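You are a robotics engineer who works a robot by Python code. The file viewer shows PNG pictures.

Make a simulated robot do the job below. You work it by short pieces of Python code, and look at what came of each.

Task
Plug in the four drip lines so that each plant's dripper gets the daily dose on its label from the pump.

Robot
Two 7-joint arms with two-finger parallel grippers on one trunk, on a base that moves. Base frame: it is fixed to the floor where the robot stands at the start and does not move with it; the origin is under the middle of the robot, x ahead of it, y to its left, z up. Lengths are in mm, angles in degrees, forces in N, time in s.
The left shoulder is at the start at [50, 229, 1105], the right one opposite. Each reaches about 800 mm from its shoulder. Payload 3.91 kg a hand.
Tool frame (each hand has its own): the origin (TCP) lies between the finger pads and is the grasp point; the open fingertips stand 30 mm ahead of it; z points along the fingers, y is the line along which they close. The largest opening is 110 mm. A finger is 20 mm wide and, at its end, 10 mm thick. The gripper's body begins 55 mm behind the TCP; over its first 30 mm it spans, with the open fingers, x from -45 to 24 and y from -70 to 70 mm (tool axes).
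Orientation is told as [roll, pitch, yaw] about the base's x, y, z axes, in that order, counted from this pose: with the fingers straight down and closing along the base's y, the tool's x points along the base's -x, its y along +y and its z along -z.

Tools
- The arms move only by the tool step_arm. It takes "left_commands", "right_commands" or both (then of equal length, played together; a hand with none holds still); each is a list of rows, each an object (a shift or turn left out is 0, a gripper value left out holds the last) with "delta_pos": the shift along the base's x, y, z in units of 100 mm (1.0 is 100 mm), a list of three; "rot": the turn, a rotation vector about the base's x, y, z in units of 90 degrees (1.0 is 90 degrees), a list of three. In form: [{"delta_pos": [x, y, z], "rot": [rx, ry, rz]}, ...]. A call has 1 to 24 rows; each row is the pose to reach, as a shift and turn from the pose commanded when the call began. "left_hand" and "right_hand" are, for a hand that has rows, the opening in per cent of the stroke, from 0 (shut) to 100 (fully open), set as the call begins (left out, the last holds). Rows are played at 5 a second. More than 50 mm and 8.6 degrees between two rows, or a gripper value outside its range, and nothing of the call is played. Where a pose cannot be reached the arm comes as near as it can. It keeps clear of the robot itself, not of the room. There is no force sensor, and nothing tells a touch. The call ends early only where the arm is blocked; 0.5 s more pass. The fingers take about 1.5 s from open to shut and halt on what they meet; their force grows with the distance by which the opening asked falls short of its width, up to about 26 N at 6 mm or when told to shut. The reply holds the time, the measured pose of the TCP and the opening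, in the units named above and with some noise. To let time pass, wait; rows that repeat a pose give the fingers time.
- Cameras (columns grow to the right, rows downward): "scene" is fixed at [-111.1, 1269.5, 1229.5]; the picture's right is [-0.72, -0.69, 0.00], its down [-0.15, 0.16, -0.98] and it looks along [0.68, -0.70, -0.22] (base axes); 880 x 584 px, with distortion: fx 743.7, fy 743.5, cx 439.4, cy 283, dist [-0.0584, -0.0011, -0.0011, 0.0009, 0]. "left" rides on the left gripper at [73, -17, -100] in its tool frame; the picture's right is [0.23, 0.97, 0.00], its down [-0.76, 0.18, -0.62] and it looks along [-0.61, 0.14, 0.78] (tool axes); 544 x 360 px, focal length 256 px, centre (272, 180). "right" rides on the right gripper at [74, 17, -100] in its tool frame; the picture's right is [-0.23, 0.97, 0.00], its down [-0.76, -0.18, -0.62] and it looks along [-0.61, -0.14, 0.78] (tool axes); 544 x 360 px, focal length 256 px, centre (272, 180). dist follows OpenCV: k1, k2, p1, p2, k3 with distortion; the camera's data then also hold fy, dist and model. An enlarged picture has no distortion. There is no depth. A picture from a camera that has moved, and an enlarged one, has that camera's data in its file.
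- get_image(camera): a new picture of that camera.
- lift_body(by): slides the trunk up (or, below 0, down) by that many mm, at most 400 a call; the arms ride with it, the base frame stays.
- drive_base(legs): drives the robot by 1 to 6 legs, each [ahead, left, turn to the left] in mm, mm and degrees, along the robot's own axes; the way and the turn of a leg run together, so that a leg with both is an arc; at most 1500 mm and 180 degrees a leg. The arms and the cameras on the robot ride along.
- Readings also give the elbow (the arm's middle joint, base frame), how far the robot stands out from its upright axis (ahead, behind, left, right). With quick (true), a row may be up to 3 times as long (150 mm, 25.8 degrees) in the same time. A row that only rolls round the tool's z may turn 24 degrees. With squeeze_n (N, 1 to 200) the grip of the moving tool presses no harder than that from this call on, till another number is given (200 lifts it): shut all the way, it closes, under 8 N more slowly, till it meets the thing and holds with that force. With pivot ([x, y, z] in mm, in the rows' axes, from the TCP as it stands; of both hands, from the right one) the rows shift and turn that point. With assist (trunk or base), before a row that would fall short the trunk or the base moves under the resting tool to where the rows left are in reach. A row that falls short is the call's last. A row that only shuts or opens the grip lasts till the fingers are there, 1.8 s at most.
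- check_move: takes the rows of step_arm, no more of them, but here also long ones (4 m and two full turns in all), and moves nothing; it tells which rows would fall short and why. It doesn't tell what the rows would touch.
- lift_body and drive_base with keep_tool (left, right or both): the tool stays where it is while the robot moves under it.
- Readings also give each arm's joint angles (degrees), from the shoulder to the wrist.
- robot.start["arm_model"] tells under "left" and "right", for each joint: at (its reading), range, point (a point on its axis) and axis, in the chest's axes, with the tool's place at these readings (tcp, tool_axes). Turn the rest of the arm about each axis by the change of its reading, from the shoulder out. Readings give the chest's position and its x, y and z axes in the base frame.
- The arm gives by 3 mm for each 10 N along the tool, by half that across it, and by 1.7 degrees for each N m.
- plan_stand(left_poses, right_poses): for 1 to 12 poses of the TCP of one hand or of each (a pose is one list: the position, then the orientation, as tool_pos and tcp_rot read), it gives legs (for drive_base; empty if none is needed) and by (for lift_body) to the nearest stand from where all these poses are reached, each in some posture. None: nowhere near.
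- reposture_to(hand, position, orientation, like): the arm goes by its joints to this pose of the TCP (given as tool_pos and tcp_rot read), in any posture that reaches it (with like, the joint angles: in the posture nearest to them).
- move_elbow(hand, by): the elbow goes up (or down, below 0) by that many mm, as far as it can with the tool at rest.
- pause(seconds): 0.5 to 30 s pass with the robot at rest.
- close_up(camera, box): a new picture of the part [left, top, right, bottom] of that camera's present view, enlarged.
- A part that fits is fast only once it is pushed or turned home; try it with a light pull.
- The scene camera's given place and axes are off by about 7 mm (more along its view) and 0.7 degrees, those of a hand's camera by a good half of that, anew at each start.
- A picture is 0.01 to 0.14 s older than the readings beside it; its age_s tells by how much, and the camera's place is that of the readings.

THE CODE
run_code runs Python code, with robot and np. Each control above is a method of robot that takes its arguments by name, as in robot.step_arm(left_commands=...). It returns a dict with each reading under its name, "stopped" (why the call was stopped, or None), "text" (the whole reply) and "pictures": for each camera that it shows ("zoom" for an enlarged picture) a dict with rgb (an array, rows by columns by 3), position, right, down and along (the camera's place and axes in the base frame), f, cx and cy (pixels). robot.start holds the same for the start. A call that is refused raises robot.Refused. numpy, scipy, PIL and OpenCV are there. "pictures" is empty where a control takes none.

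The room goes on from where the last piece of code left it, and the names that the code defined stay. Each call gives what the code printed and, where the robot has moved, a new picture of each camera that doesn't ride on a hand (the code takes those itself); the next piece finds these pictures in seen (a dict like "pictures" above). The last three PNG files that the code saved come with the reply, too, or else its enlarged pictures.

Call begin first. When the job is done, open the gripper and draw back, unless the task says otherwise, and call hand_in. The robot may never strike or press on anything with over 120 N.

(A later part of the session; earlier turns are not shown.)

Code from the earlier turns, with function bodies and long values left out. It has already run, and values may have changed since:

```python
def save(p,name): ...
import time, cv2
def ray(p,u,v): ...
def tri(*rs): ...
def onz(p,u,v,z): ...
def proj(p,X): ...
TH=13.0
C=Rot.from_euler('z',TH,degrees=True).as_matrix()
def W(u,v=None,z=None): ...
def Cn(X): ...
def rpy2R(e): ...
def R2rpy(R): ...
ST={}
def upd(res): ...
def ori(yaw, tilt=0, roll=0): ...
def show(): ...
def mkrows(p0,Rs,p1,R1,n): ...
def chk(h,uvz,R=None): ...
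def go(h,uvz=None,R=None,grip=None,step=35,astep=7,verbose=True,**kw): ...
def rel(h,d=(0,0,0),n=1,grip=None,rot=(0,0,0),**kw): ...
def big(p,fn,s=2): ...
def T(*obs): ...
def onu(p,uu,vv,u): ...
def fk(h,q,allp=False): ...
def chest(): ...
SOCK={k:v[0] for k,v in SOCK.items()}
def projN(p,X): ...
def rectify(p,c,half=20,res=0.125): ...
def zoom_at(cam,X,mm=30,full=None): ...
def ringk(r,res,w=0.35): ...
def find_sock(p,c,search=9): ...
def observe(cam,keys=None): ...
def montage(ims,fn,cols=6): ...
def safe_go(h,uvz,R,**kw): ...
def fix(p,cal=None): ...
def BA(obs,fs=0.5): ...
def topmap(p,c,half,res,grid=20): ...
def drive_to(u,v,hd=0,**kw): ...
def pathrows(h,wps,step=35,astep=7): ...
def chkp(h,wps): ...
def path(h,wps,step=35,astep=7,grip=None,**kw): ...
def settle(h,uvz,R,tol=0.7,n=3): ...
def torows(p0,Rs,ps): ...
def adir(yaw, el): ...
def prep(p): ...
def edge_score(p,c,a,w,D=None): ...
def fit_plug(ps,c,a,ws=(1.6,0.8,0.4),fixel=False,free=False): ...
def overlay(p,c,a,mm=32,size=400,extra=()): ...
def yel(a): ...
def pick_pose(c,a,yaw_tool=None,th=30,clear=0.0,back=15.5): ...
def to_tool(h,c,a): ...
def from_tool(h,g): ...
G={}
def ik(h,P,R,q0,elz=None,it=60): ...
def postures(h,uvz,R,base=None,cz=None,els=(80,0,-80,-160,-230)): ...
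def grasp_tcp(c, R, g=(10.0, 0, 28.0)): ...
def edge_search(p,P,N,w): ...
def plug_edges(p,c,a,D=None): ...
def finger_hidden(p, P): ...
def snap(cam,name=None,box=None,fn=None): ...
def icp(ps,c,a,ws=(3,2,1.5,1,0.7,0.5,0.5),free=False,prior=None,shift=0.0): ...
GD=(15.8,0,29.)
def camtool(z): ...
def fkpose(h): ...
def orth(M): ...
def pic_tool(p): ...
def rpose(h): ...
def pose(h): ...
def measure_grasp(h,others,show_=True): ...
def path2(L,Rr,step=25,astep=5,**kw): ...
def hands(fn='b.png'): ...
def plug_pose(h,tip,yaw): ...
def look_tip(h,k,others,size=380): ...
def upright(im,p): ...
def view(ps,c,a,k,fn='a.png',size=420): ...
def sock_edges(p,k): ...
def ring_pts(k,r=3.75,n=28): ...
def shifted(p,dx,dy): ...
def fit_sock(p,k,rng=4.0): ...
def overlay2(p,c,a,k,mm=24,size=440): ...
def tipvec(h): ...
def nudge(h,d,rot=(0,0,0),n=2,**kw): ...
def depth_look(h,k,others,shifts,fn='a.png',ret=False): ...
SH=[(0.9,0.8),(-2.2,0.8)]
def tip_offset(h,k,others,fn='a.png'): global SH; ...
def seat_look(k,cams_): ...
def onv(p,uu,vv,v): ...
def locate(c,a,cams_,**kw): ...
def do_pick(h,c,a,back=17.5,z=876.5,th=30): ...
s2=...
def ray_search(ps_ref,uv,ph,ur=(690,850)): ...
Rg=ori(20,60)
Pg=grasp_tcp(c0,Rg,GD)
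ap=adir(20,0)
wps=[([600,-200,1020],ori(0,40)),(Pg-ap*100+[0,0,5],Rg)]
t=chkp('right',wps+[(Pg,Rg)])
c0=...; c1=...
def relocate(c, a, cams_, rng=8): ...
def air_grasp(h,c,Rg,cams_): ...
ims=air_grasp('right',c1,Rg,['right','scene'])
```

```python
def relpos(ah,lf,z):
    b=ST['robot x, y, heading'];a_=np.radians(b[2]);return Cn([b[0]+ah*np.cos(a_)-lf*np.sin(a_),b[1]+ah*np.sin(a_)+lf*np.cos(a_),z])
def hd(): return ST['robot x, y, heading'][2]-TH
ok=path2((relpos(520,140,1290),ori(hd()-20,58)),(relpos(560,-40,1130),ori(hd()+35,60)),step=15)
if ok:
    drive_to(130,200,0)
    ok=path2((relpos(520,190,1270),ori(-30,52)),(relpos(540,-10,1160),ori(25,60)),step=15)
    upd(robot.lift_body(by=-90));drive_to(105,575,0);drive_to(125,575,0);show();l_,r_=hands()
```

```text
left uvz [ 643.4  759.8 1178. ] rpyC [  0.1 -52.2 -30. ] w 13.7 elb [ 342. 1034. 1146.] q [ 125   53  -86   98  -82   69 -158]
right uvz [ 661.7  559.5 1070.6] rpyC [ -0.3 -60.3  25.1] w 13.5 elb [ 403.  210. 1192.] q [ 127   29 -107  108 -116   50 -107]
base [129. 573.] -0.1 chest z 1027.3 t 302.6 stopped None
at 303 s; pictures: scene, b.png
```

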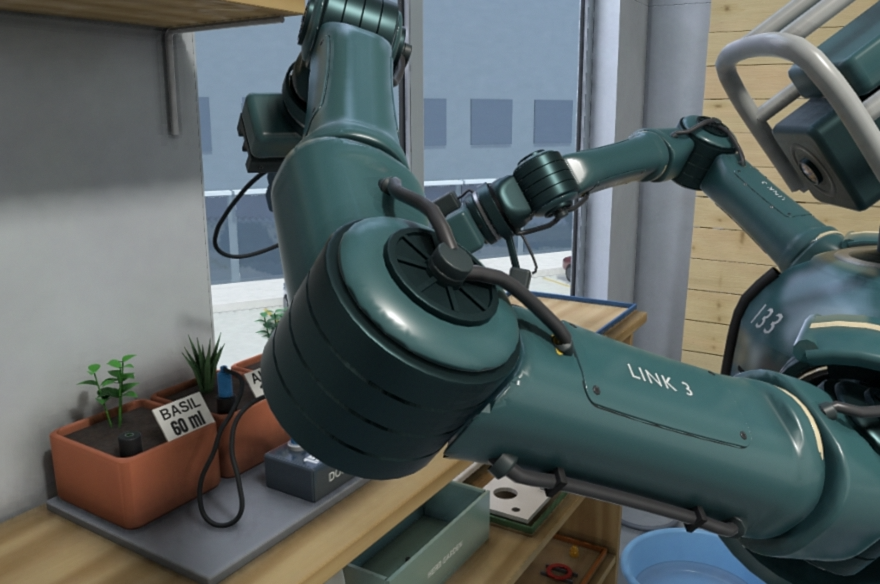

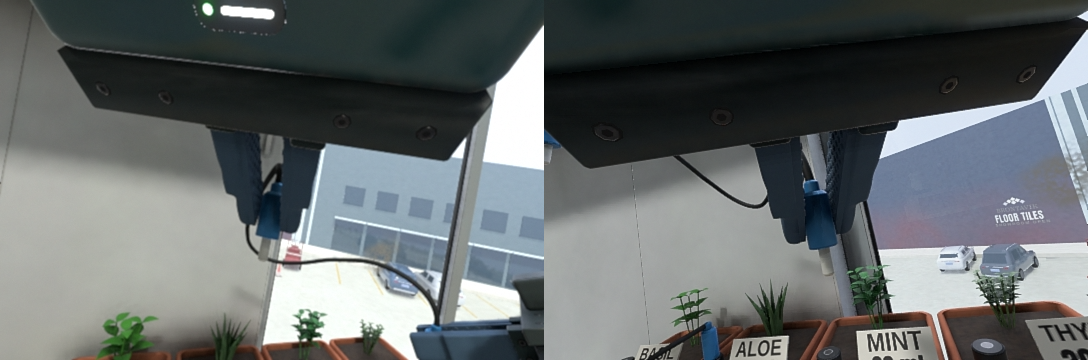

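```python
G['right'],_=measure_grasp('right',[]);G['left'],_=measure_grasp('left',[])
P,R=plug_pose('right',SOCK['mint']+[0,0,50],25)
if path2(([620,790,1130],ori(-32,45)),(P,R),step=15):
    P,R=plug_pose('right',SOCK['mint']+[0,0,11],25);go('right',P,R,step=10);upd(robot.pause(seconds=0.7));show();l_,r_=hands()
    off,i0=tip_offset('right','mint',['left'])
```

```text
shifts [[-0.0, 0.1]]
right shoulder [17.39  0.68 26.88] axis [86.4  -0.33 50.35] tip [29.4   0.64 33.88] angle 59.8 [47]
shifts [[-0.0, 0.1]]
left shoulder [11.14  0.58 36.51] axis [88.25  0.4  47.03] tip [23.41  0.64 43.05] angle 61.9 [46]
left uvz [ 621.7  789.3 1131.5] rpyC [  0.2 -45.  -32. ] w 13.7 elb [ 326. 1057. 1122.] q [ 123   59  -86  103  -78   74 -162]
right uvz [763.  607.8 993.3] rpyC [  0.9 -59.6  24.2] w 13.5 elb [ 461.  281. 1134.] q [ 112   14 -110   83 -121   40 -112]
base [129. 573.] -0.1 chest z 1027.3 t 307.2 stopped None
tip - hole [-0.24  0.54 11.7 ] axis [   0.14    0.7  -100.  ] [22, 36] shifts [[0.9, -2.1], [-0.7, 0.9]]
at 307 s; pictures: scene, b.png, a.png
```

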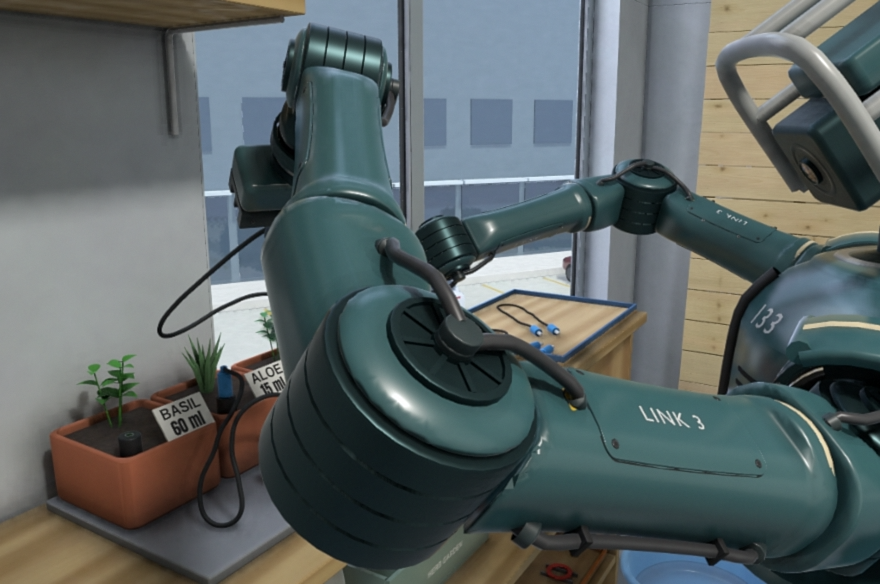

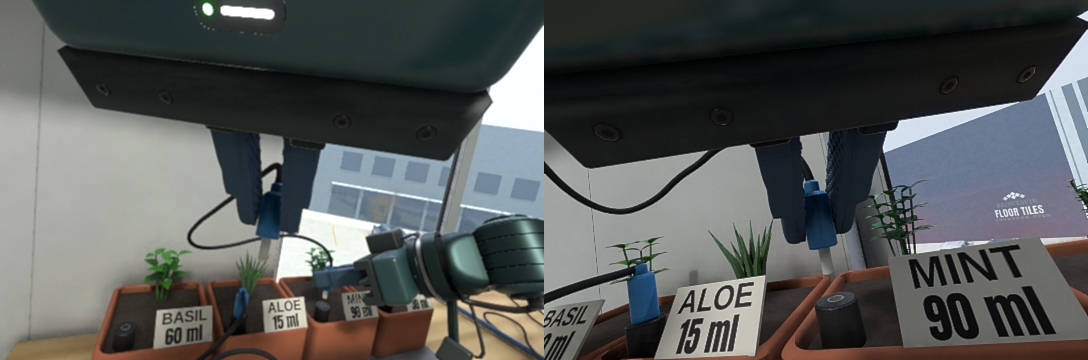

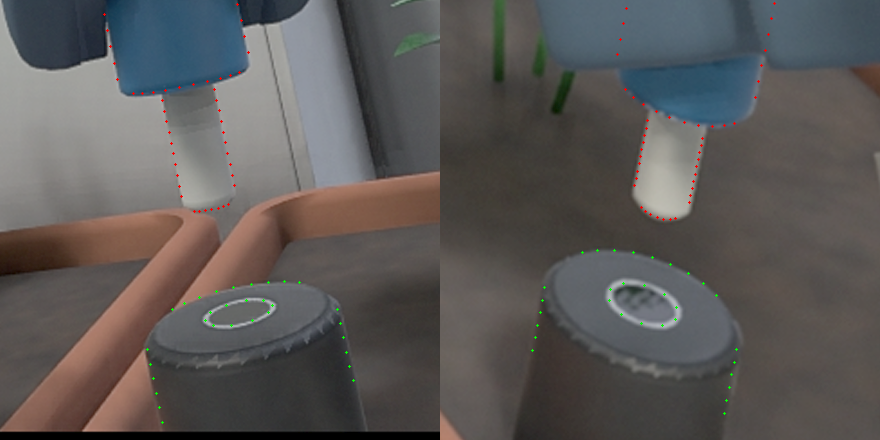

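```python
def insert(h,k,others,off,yaw):
    for it in range(3):
        nudge(h,[-off[0],-off[1],3-off[2]],n=3)
        off,i0=tip_offset(h,k,others,fn=None)
        if np.hypot(*off[:2])<0.9: break
    else: montage(i0,'a.png',len(i0));print('not centred');return False
    d=adir(yaw,0)
    nudge(h,[-off[0],-off[1],-off[2]-8],n=6);i1=depth_look(h,k,others,SH,ret=True)
    montage(i0+i1,'a.png',len(i0)*2);return True
def push_home(h,k,others,yaw,dz=(8,4)):
    d=adir(yaw,0);ims=[]
    for z in dz:
        nudge(h,d*0.05*z+[0,0,-z],n=int(max(2,z//1.5)));ims+=depth_look(h,k,others,SH,ret=True)
    montage(ims,'b.png',len(ims))
insert('right','mint',['left'],off,25)
```

```text
tip - hole [-0.86 -0.86  2.87] axis [   0.11    0.36 -100.  ] [28, 38] shifts [[0.1, -1.5], [-0.8, 1.0]]
tip - hole [-0.29  0.7   2.82] axis [ -1.85  -0.11 -99.98] [32, 34] shifts [[0.6, -1.2], [-0.8, 1.1]]
shoulder - socket top [1.24 0.33 6.37] axis [  -0.5   -0.2 -100. ] [37, 10] tcp [765.13 606.85 974.14] w 13.5
at 312 s; pictures: scene, a.png
```

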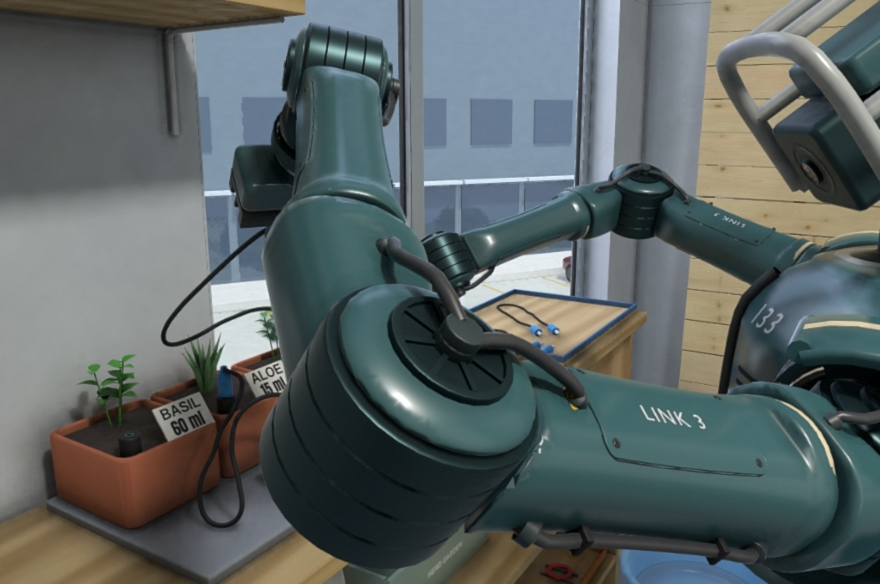

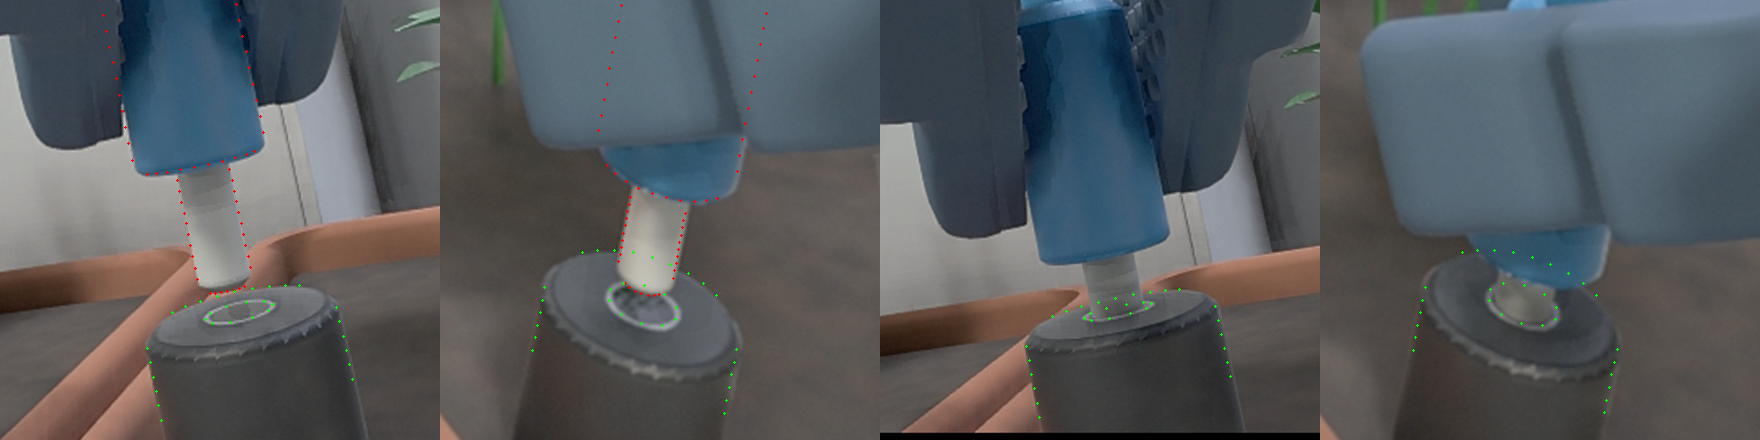

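```python
push_home('right','mint',['left'],25)
```

```text
shoulder - socket top [0.23 0.14 3.83] axis [   0.84   -0.28 -100.  ] [24, 4] tcp [765.19 606.57 972.56] w 13.5
shoulder - socket top [ 0.7   0.12 -0.26] axis [  2.47  -0.34 -99.97] [16, 1] tcp [764.61 607.55 968.3 ] w 13.5
at 315 s; pictures: scene, b.png
```

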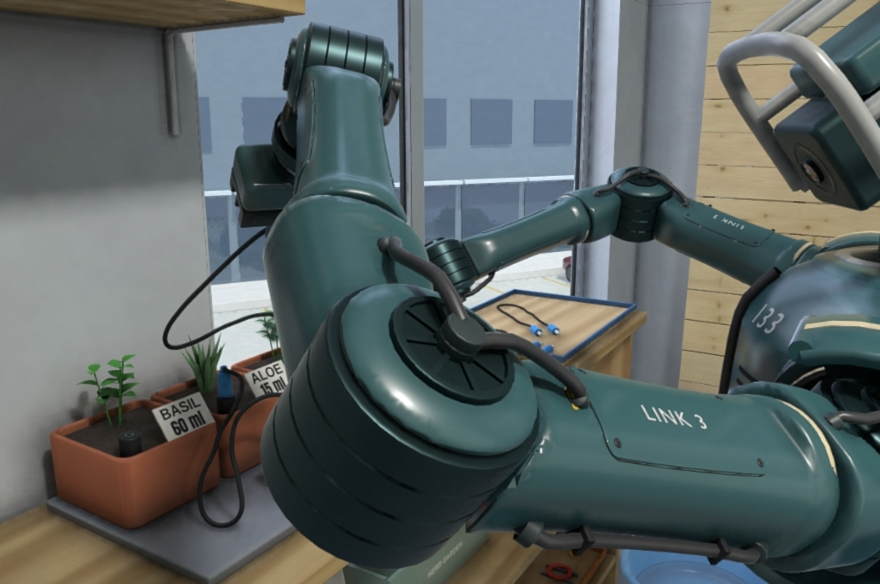

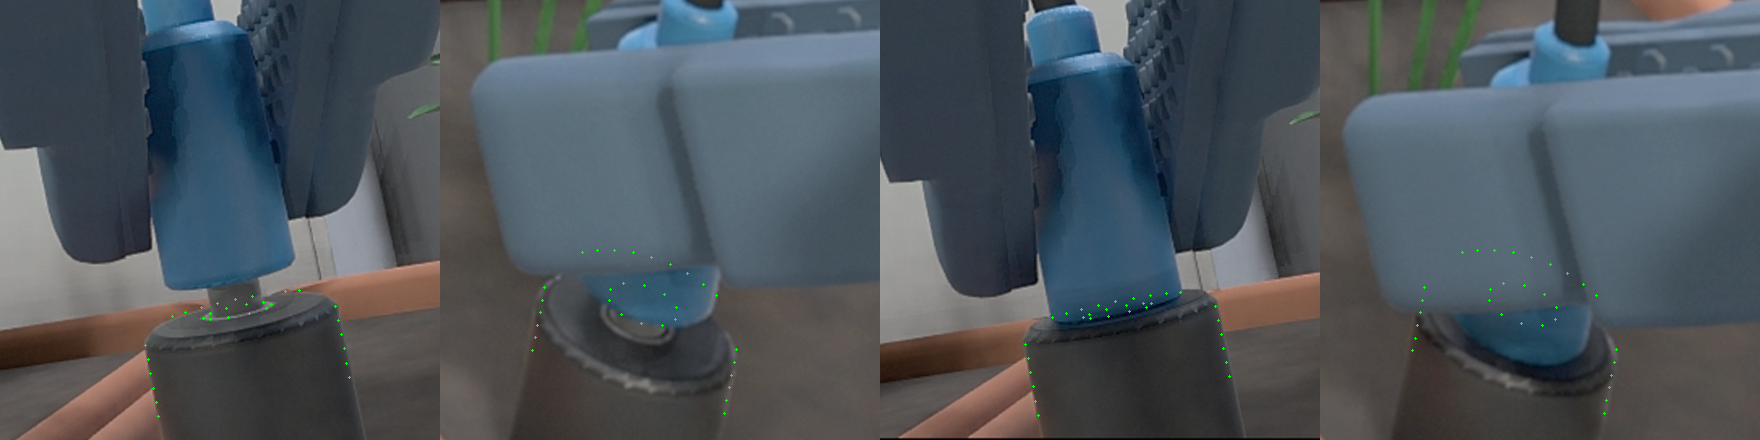

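```python
def finish(h,k,others,yaw,up=10):
    d=adir(yaw,0)
    nudge(h,-d*0.5+[0,0,5.8],n=4);nudge(h,[0,0,2.2],n=2);i1=depth_look(h,k,others,SH,ret=True);nudge(h,[0,0,-2.7],n=2)
    rel(h,grip=21);upd(robot.pause(seconds=0.5));rel(h,-d*55+[0,0,up],n=5);upd(robot.pause(seconds=0.5))
    return i1[:1]+seat_look(k,[h])
ims=finish('right','mint',['left'],25);montage(ims,'a.png',2)
wps=[([640,520,1010],ori(25,55)),([600,290,1040],ori(15,50))];t=chkp('right',wps);print(t)
if 'every' in t: path('right',wps,grip=30)
wps=[([590,720,1200],ori(-30,55)),([565,580,1210],ori(-35,58)),([550,490,1110],ori(-38,60)),([560,480,1000],ori(-40,60))];t=chkp('left',wps);print(t)
if 'every' in t: path('left',wps,step=15)
upd(robot.pause(seconds=1));show();l_,r_=hands()
```

```text
shoulder - socket top [-1.66 -0.49 -0.34] axis [ -1.67  -0.72 -99.98] [14, 2] tcp [764.1  607.55 968.87] w 13.5
every row is in reach
every row is in reach
left uvz [557.9 478.  997.9] rpyC [  0.1 -60.1 -40. ] w 13.7 elb [ 454.  881. 1148.] q [ 114   19  -99  120 -132   57  -96]
right uvz [ 604.1  292.6 1042.5] rpyC [  0.  -50.3  15.2] w 32.6 elb [ 251.   46. 1096.] q [ 137   74 -114  122  -97   59 -142]
base [129. 573.] -0.1 chest z 1027.0 t 333.4 stopped None
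at 333 s; pictures: scene, a.png, b.png
```

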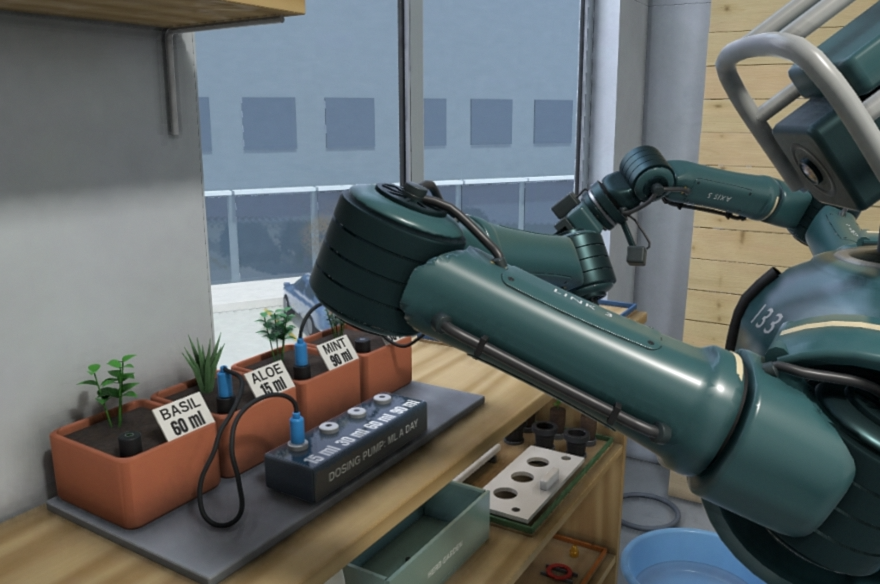

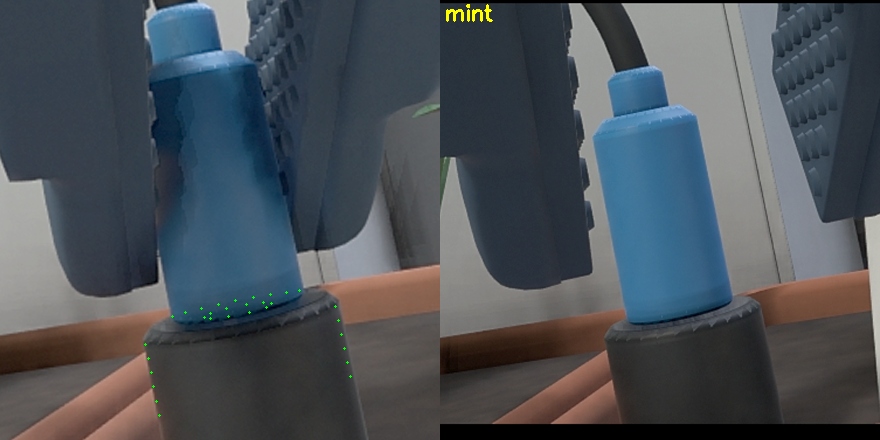

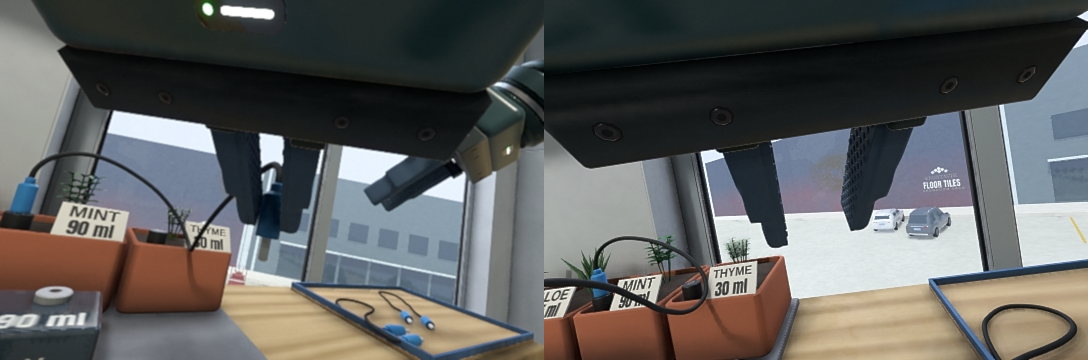

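```python
P,R=plug_pose('left',SOCK['o90']+[0,0,16],-30)
wps=[([570,500,935],ori(-38,60)),([610,545,950],ori(-34,60)),(P,R)];t=chkp('left',wps+[(P-[0,0,36],R)]);print(t)
if 'every' in t: path('left',wps,step=12)
wps=[([590,380,1020],ori(22,50)),([580,420,1000],ori(33,48))];t=chkp('right',wps);print(t)
if 'every' in t: path('right',wps,grip=100)
upd(robot.pause(seconds=0.7));show();l_,r_=hands()
G['left'],_=measure_grasp('left',[])
off,i0=tip_offset('left','o90',['right','scene'])
```

```text
every row is in reach
every row is in reach
left uvz [665.9 580.9 957.6] rpyC [ -0.1 -61.8 -30.1] w 13.7 elb [ 439.  949. 1109.] q [ 108   32 -107  113 -141   47 -100]
right uvz [577.3 420.3 995.9] rpyC [ -0.1 -47.9  32.9] w 109.9 elb [ 310.   81. 1133.] q [ 131   60 -115  129 -100   48 -136]
base [129. 573.] -0.1 chest z 1028.8 t 339.9 stopped None
shifts [[0.1, -0.0]]
left shoulder [11.21  0.47 36.22] axis [88.05 -0.23 47.4 ] tip [23.45  0.44 42.81] angle 61.7 [46]
tip - hole [-0.28  3.77 18.22] axis [  1.7    0.15 -99.99] [36, 44, 0] shifts [[0.5, -1.3], [-1.6, 0.1], [-3.0, -3.7]]
at 340 s; pictures: scene, b.png, a.png
```

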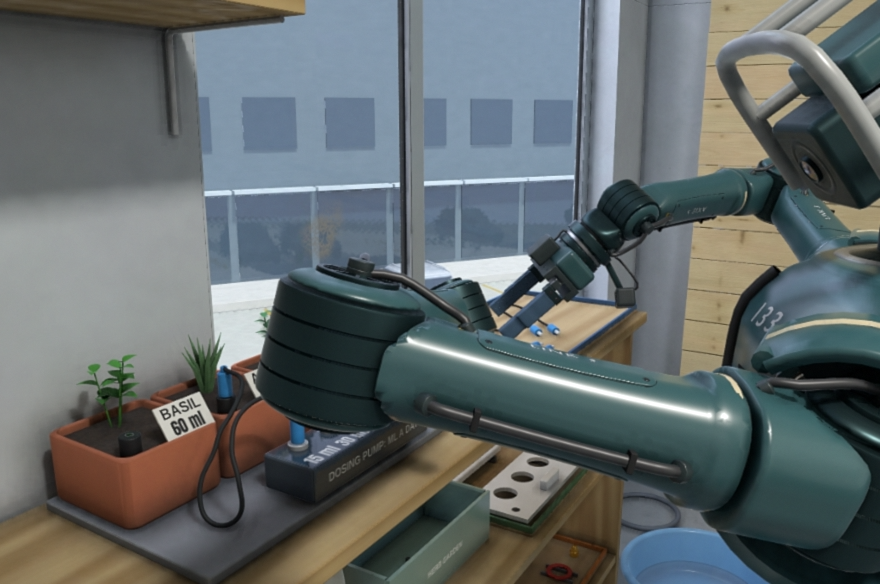

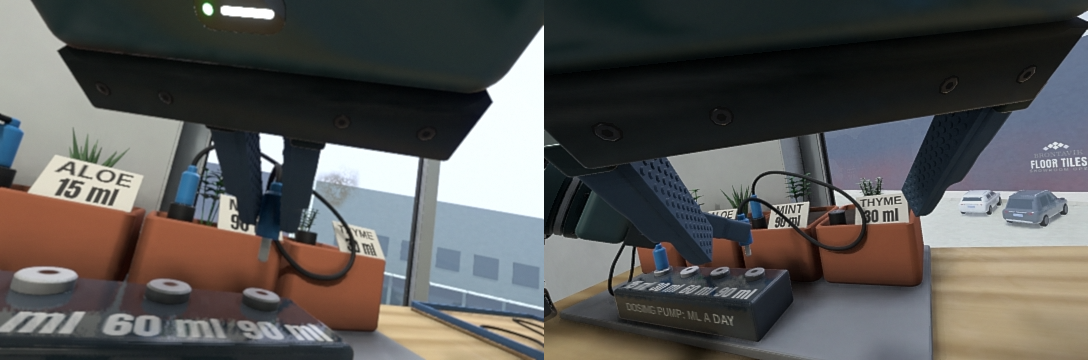

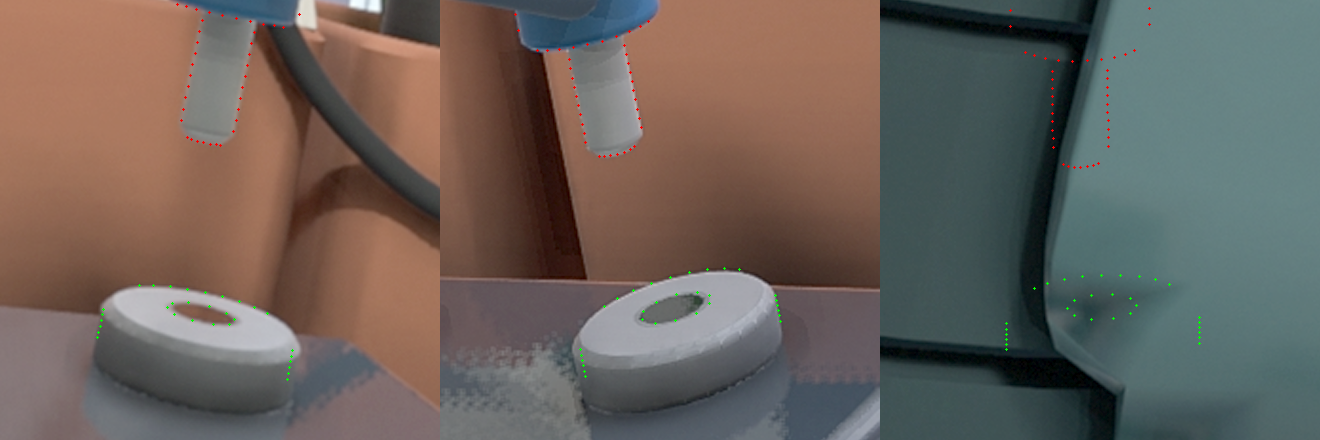

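```python
nudge('left',[0.3,-3.8,-9],rot=(0,0.8,0),n=3)
off,i0=tip_offset('left','o90',['right'])
insert('left','o90',['right'],off,-30)
```

```text
tip - hole [-1.14 -1.02  9.22] axis [ -0.01  -1.13 -99.99] [39, 54] shifts [[-0.4, -0.5], [-1.5, 0.1]]
tip - hole [0.73 1.3  3.35] axis [ -0.29  -1.29 -99.99] [50, 48] shifts [[-1.9, -1.7], [-1.5, 0.1]]
tip - hole [-0.23 -0.73  3.41] axis [  0.08  -1.07 -99.99] [42, 51] shifts [[0.5, -1.0], [-1.3, 0.1]]
shoulder - socket top [0.03 0.32 6.3 ] axis [ -3.63  -3.62 -99.87] [30, 22] tcp [667.89 576.17 932.56] w 13.7
at 346 s; pictures: scene, a.png
```

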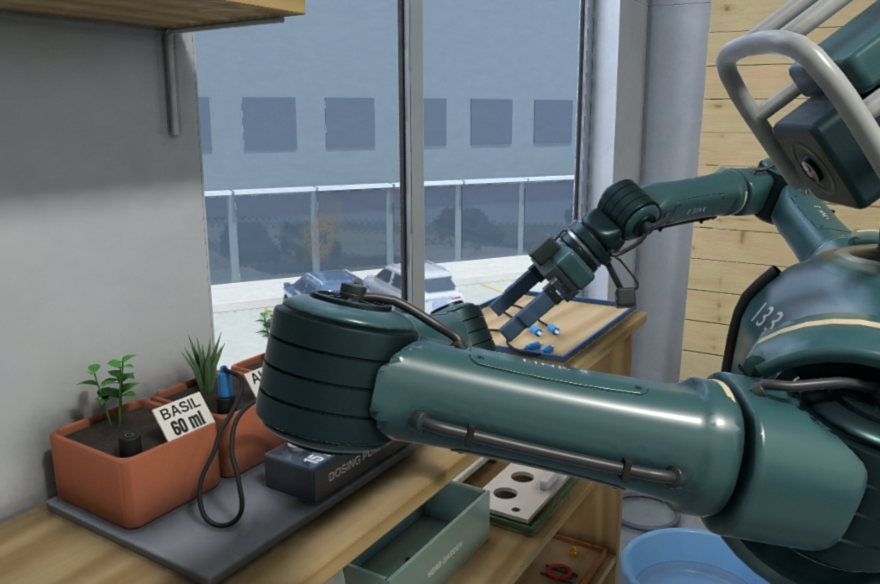

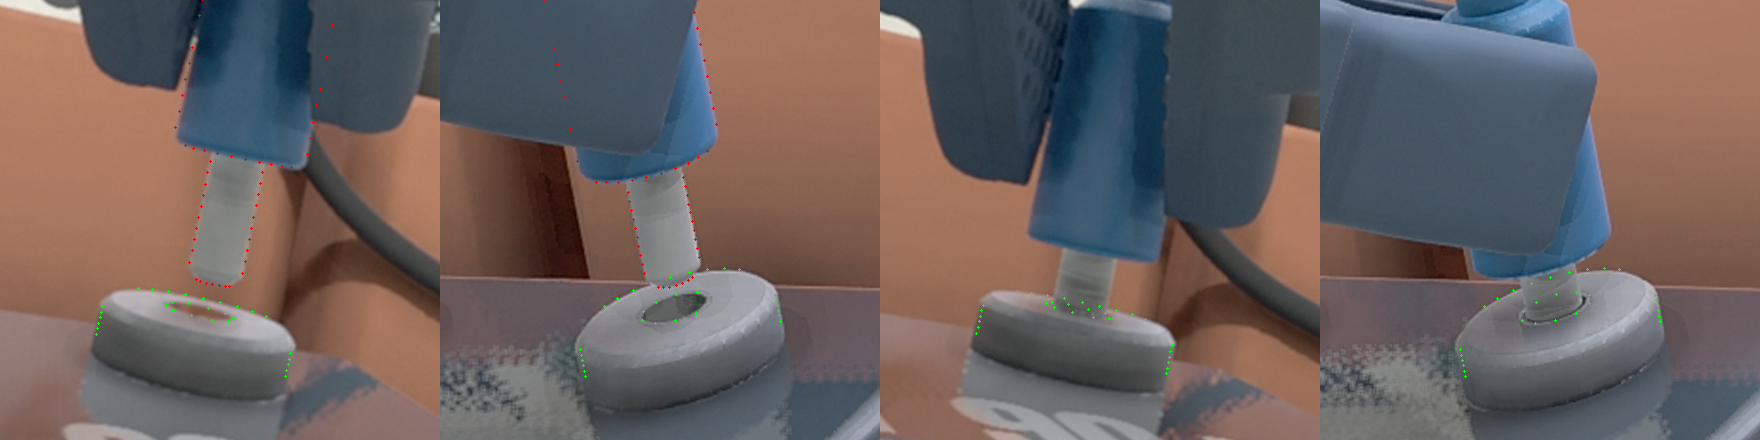

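```python
nudge('left',[-0.4,-0.5,0],n=1);push_home('left','o90',['right'],-30)
```

```text
shoulder - socket top [-0.24  0.36  3.92] axis [ -2.62  -4.01 -99.89] [28, 17] tcp [667.04 576.23 930.61] w 13.7
shoulder - socket top [-0.36  0.31 -0.08] axis [ -2.5   -2.77 -99.93] [20, 14] tcp [667.41 575.74 924.77] w 13.7
at 350 s; pictures: scene, b.png
```

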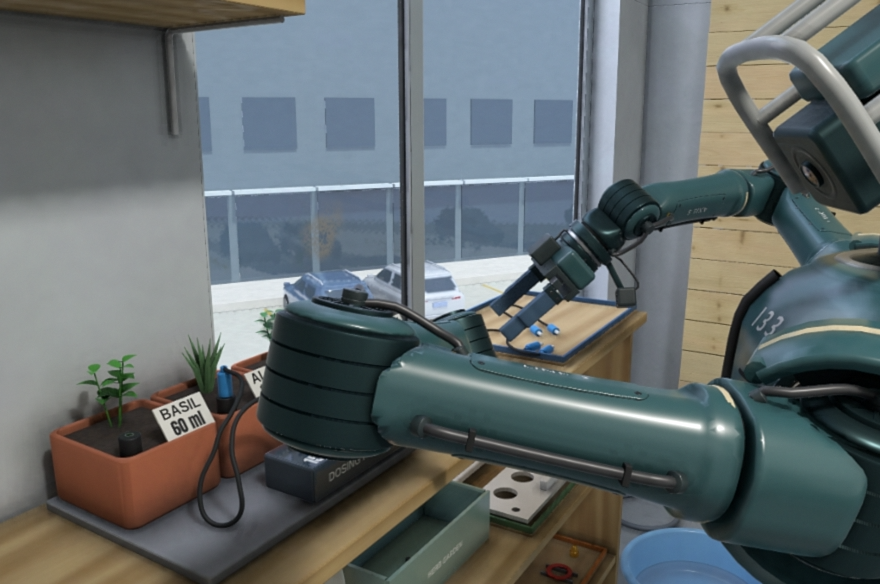

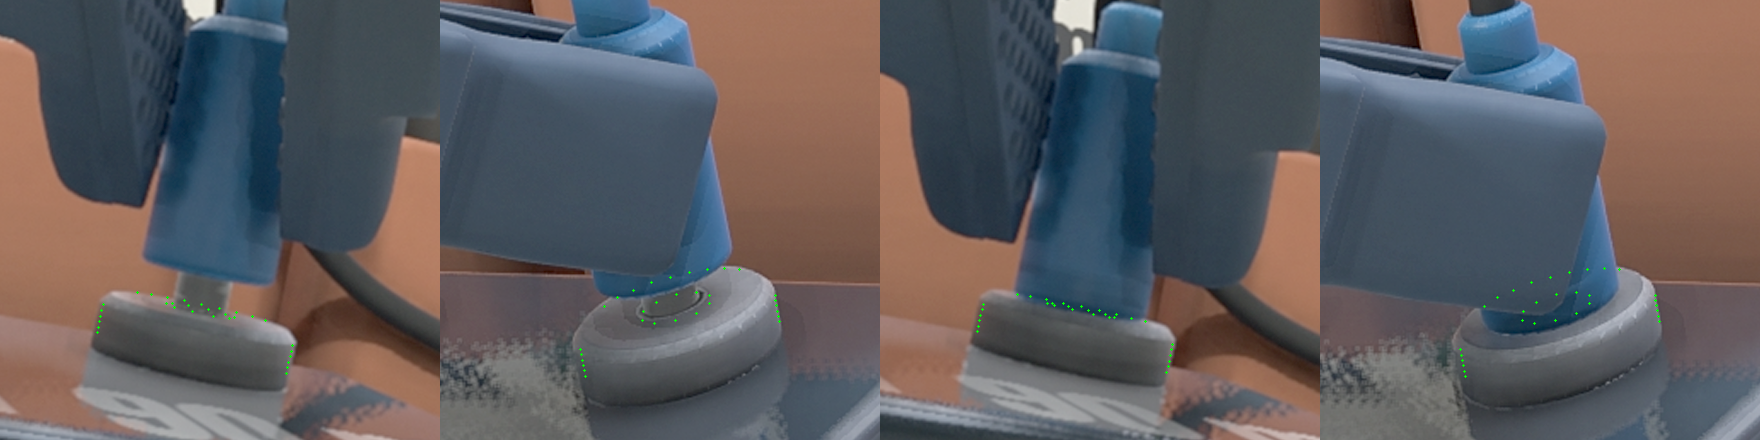

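```python
ims=finish('left','o90',['right'],-30);montage(ims+seat_look('o90',['right'])+seat_look('mint',['right']),'a.png',4)
wps=[([570,700,1010],ori(-20,50)),([550,800,1080],ori(0,20))];t=chkp('left',wps);print(t)
if 'every' in t: path('left',wps)
wps=[([560,380,1060],ori(0,20)),([580,380,1060],ori(-30,0))];t=chkp('right',wps);print(t)
if 'every' in t: path('right',wps)
upd(robot.lift_body(by=90));drive_to(130,190,0);drive_to(205,180,0);show()
postures('right',[728,30,877],ori(-47,-30),els=(100,40,-40))
snap('scene',box=[150,280,480,540],fn='b.png')
```

```text
shoulder - socket top [ 1.89 -0.67 -0.04] axis [ -3.54  -1.83 -99.92] [20, 18] tcp [668.49 575.76 926.59] w 13.7
every row is in reach
every row is in reach
left uvz [ 628.3  406.9 1168.8] rpyC [ -0.2 -19.8   0. ] w 23.7 elb [ 393.  647. 1262.] q [ 138   53 -104  110  -71   93 -124]
right uvz [ 653.8  -14.6 1151. ] rpyC [  0.    0.  -30.2] w 109.9 elb [ 432. -218. 1306.] q [ 138   36 -118   90  -53   94 -104]
base [203. 180.] -0.6 chest z 1118.0 t 368.8 stopped None
  el 100 none
  el 40 [ 100   22 -129   60  -32   76 -115] margin 17 j 3 elbow [ 540. -154. 1158.]
  el -40 [  82   28  -90   60  -65   90 -103] margin 25 j 6 elbow [ 530. -180. 1078.]
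at 369 s; pictures: scene, a.png, b.png
```

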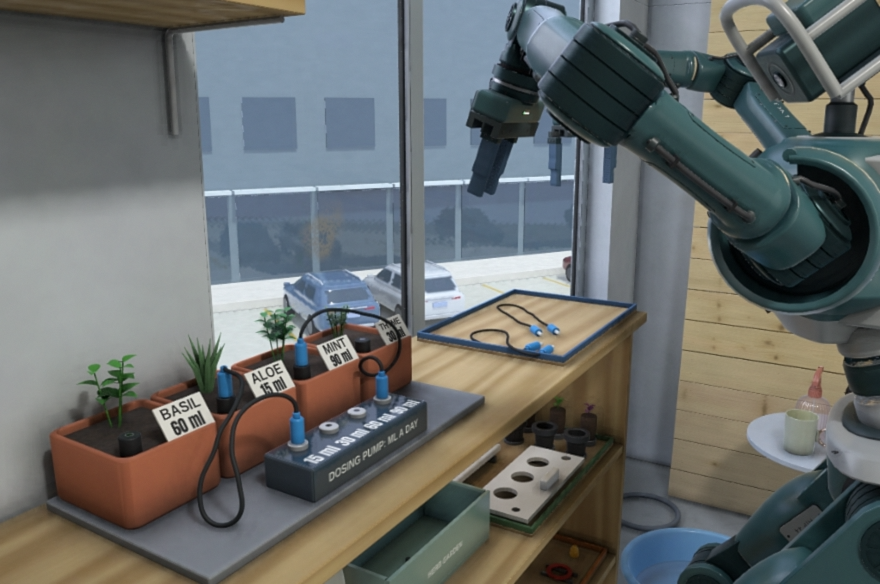

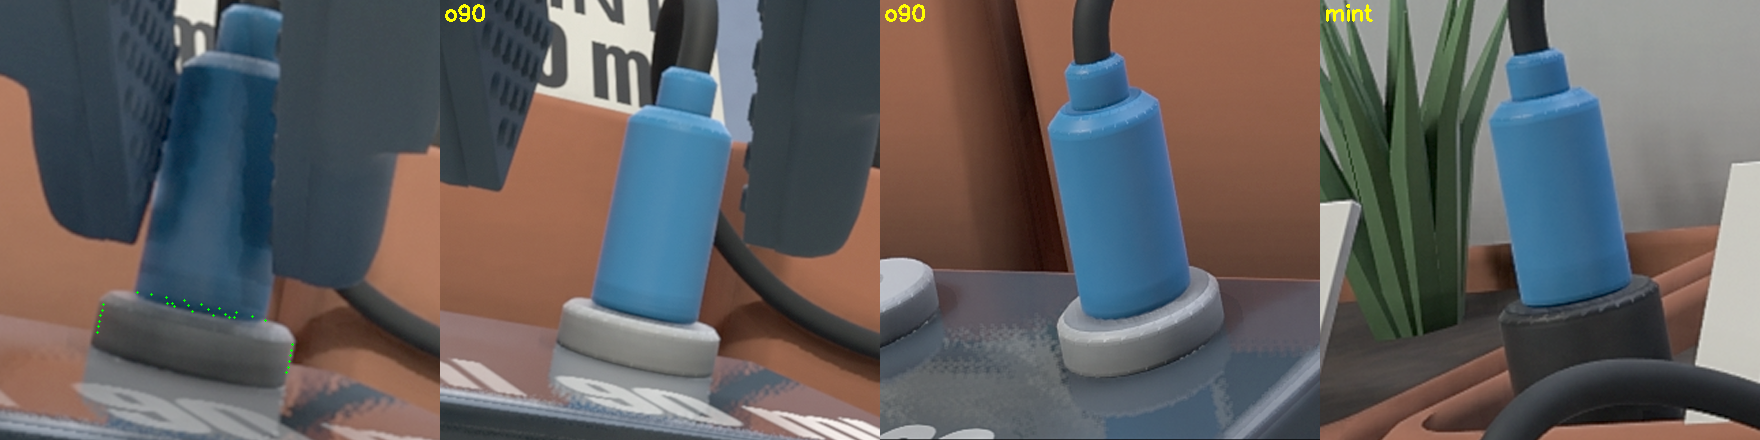

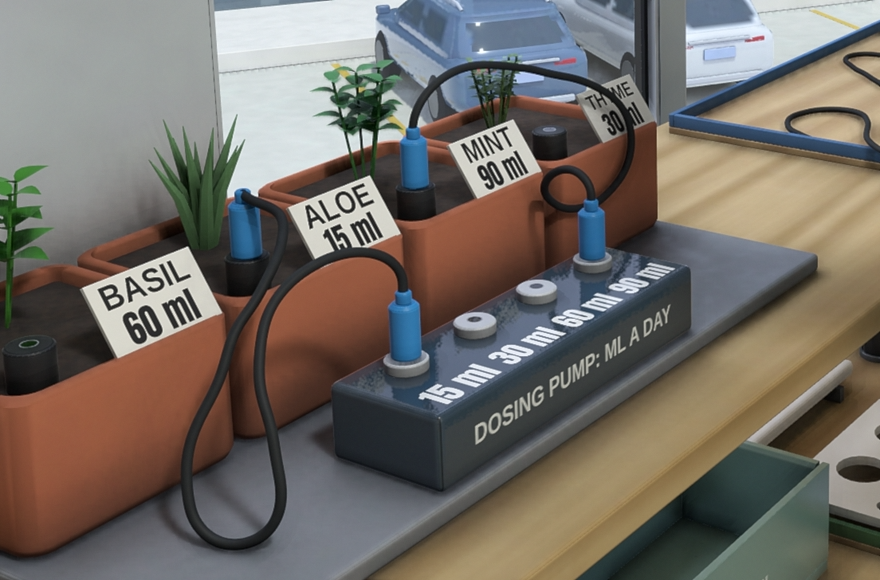

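```python
cB=np.array([685.6,26,853.5])+adir(134,0)*14
P,Rp=pick_pose(cB,adir(134,0),back=17.5);P[2]=876.7
wps=[(P+[-20,0,150],ori(-40,-15)),(P+[0,0,50],Rp)];t=chkp('right',wps+[(P,Rp)]);print(t)
if 'every' in t:
    path('right',wps,grip=23);upd(robot.pause(seconds=0.5));show()
    cB,aB,ims=locate(cB,adir(134,0),['right','scene'],shift=1.0);montage(ims,'a.png',2)
```

```text
every row is in reach
left uvz [ 628.2  406.9 1169. ] rpyC [ -0.2 -19.9   0. ] w 23.7 elb [ 398.  644. 1264.] q [ 138   53 -104  110  -71   93 -124]
right uvz [697.9  18.3 926.7] rpyC [ -0.   30.2 -46.2] w 25.8 elb [ 515. -200. 1172.] q [ 104   32 -119   74  -42   80 -106]
base [204. 180.] -0.6 chest z 1117.4 t 371.1 stopped None
shifts [[0.1, 0.1], [-0.2, -0.6]]
plug [674.8   38.54 853.58] [134.8   0.1] [77, 57]
at 371 s; pictures: scene, a.png
```

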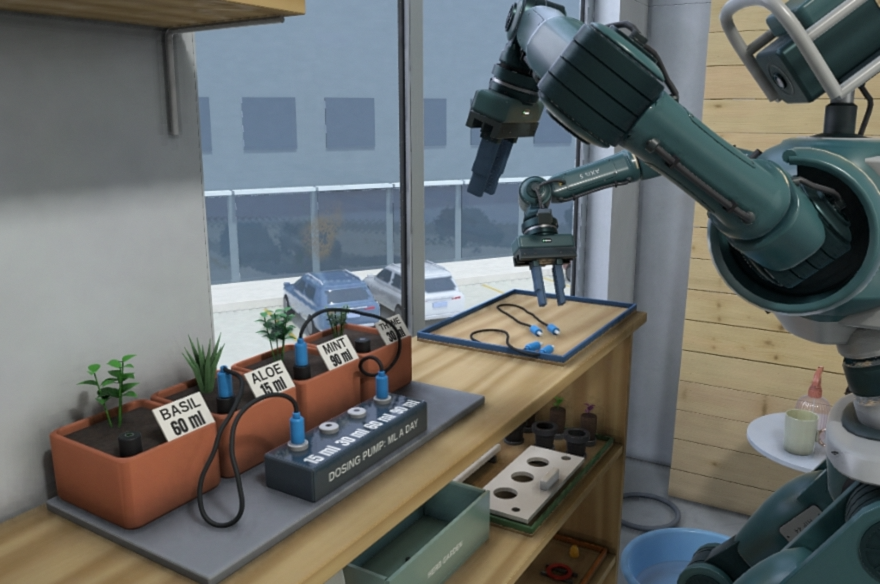

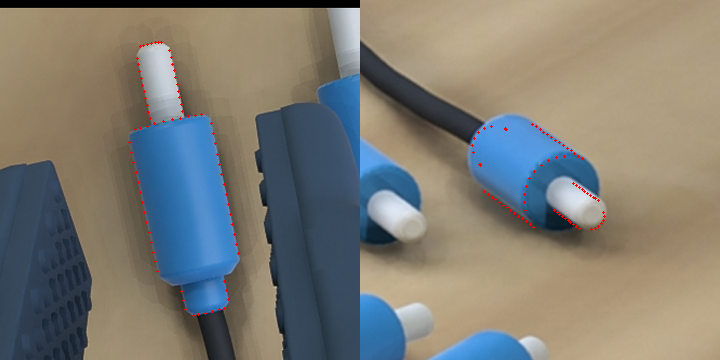

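```python
ims=do_pick('right',cB,aB,back=17.5,z=876.0);montage(ims,'a.png',3)
if 12<ST['right_gripper_width']<15:
    wps=[([690,0,1080],ori(-35,-18)),([670,-10,1200],ori(-15,15)),([650,10,1320],ori(5,50)),([650,30,1335],ori(10,60))];t=chkp('right',wps);print(t)
    if 'every' in t:
        path('right',wps[:1],step=15);path('right',wps[1:],step=15,astep=4);upd(robot.pause(seconds=4));show();s2=fix(snap('scene',box=[400,150,640,350],fn='b.png'))
```

```text
off by 3.7 0.2 es: [100.7, 31.9, -121.1, 74.0, -42.5, 75.9, -108.6]
right_elbow: [552.9, -75.3, 1158.0]
right joints allow a turn about the tool's z of: [290.0, -70.0]
trunk travel left (down, up): [-338.0, 165.0]
robot x, y, heading: [157.9, 221.6, 12.4]
stands out: [611.0, 295.0, 532.0, 452.0]
chest position: [157.6, 221.7, 1118.0]
chest axes: [[0.9763, 0.2165, 0.0], [-0.2165, 0.9763, 0.0001], [0.0, 0.0, 1.0]]
plug [673.43  37.26 854.09] [134.8  -0.5] [77]
plug [675.3   38.84 853.46] [134.9  -0.5] [77]
before closing (array([12.06,  0.53, 34.98]), array([0.86, 0.  , 0.51])) [694.67  18.63 877.67]
width 13.5
shifts [[0.0, 0.1]]
right shoulder [12.37  0.57 35.29] axis [86.22 -0.47 50.65] tip [24.35  0.5  42.33] angle 59.6 [53]
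every row is in reach
left uvz [ 627.2  406.7 1168.3] rpyC [ -0.2 -19.9   0. ] w 23.7 elb [ 396.  649. 1264.] q [ 138   53 -104  110  -71   93 -124]
right uvz [ 650.9   26.7 1336.6] rpyC [  0.3 -59.8   9.7] w 13.5 elb [ 363. -253. 1323.] q [ 152   45 -101  107  -86   72 -124]
base [204. 180.] -0.6 chest z 1117.1 t 390.1 stopped None
at 391 s; pictures: scene, a.png, b.png
```

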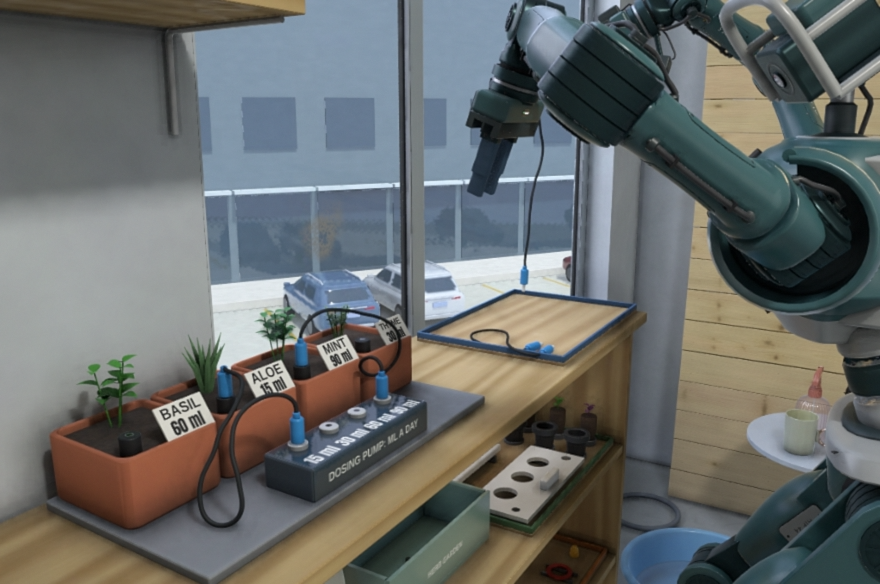

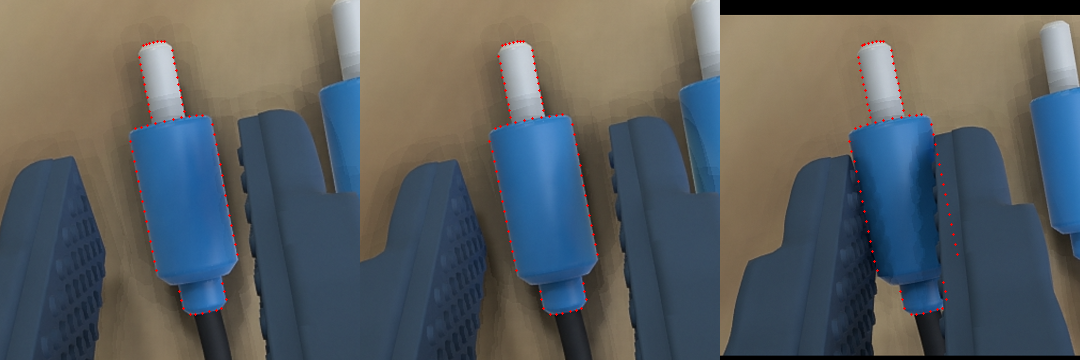

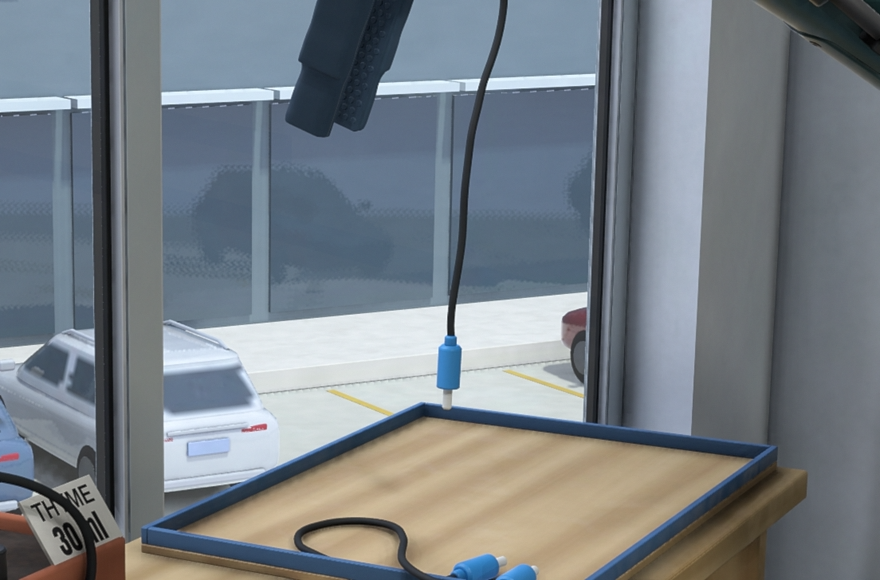

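```python
c0=onu(s2,448,390,735);print(c0)
Rg=ori(-42,60);Pg=grasp_tcp(c0,Rg,GD);ap=adir(-42,0)
wps=[([650,300,1040],ori(-22,45)),(Pg-ap*100+[0,0,5],Rg)];t=chkp('left',wps+[(Pg,Rg)]);print(t)
if 'every' in t:
    upd(robot.pause(seconds=4));s2=fix(snap('scene',box=[400,150,640,350],fn='b.png'))
    path('left',wps,grip=70);upd(robot.pause(seconds=2));show()
    ph=fix(snap('left',box=[120,20,420,218]));c0=ray_search(s2,(448,390),ph,(680,800));print(c0)
    c1,a1,ims=relocate(c0,np.array([0,0,-1.]),['left']);montage(ims+[cv2.resize(ph['rgb'][:,92:452],(360,360))],'a.png',2)
```

```text
[735.    55.51 938.6 ]
every row is in reach
left uvz [646.8 133.2 973.8] rpyC [  0.4 -60.2 -42.1] w 77.3 elb [ 538.  534. 1154.] q [  98   27 -109  125 -157   52  -92]
right uvz [ 650.7   27.3 1336.3] rpyC [  0.3 -59.8   9.7] w 13.5 elb [ 365. -254. 1324.] q [ 152   45 -102  107  -87   72 -124]
base [204. 180.] -0.6 chest z 1118.1 t 401.3 stopped None
[753.    16.23 930.97]
plug [755.53  13.27 929.7 ] [124.1 -74.4] [31]
at 401 s; pictures: scene, b.png, a.png
```

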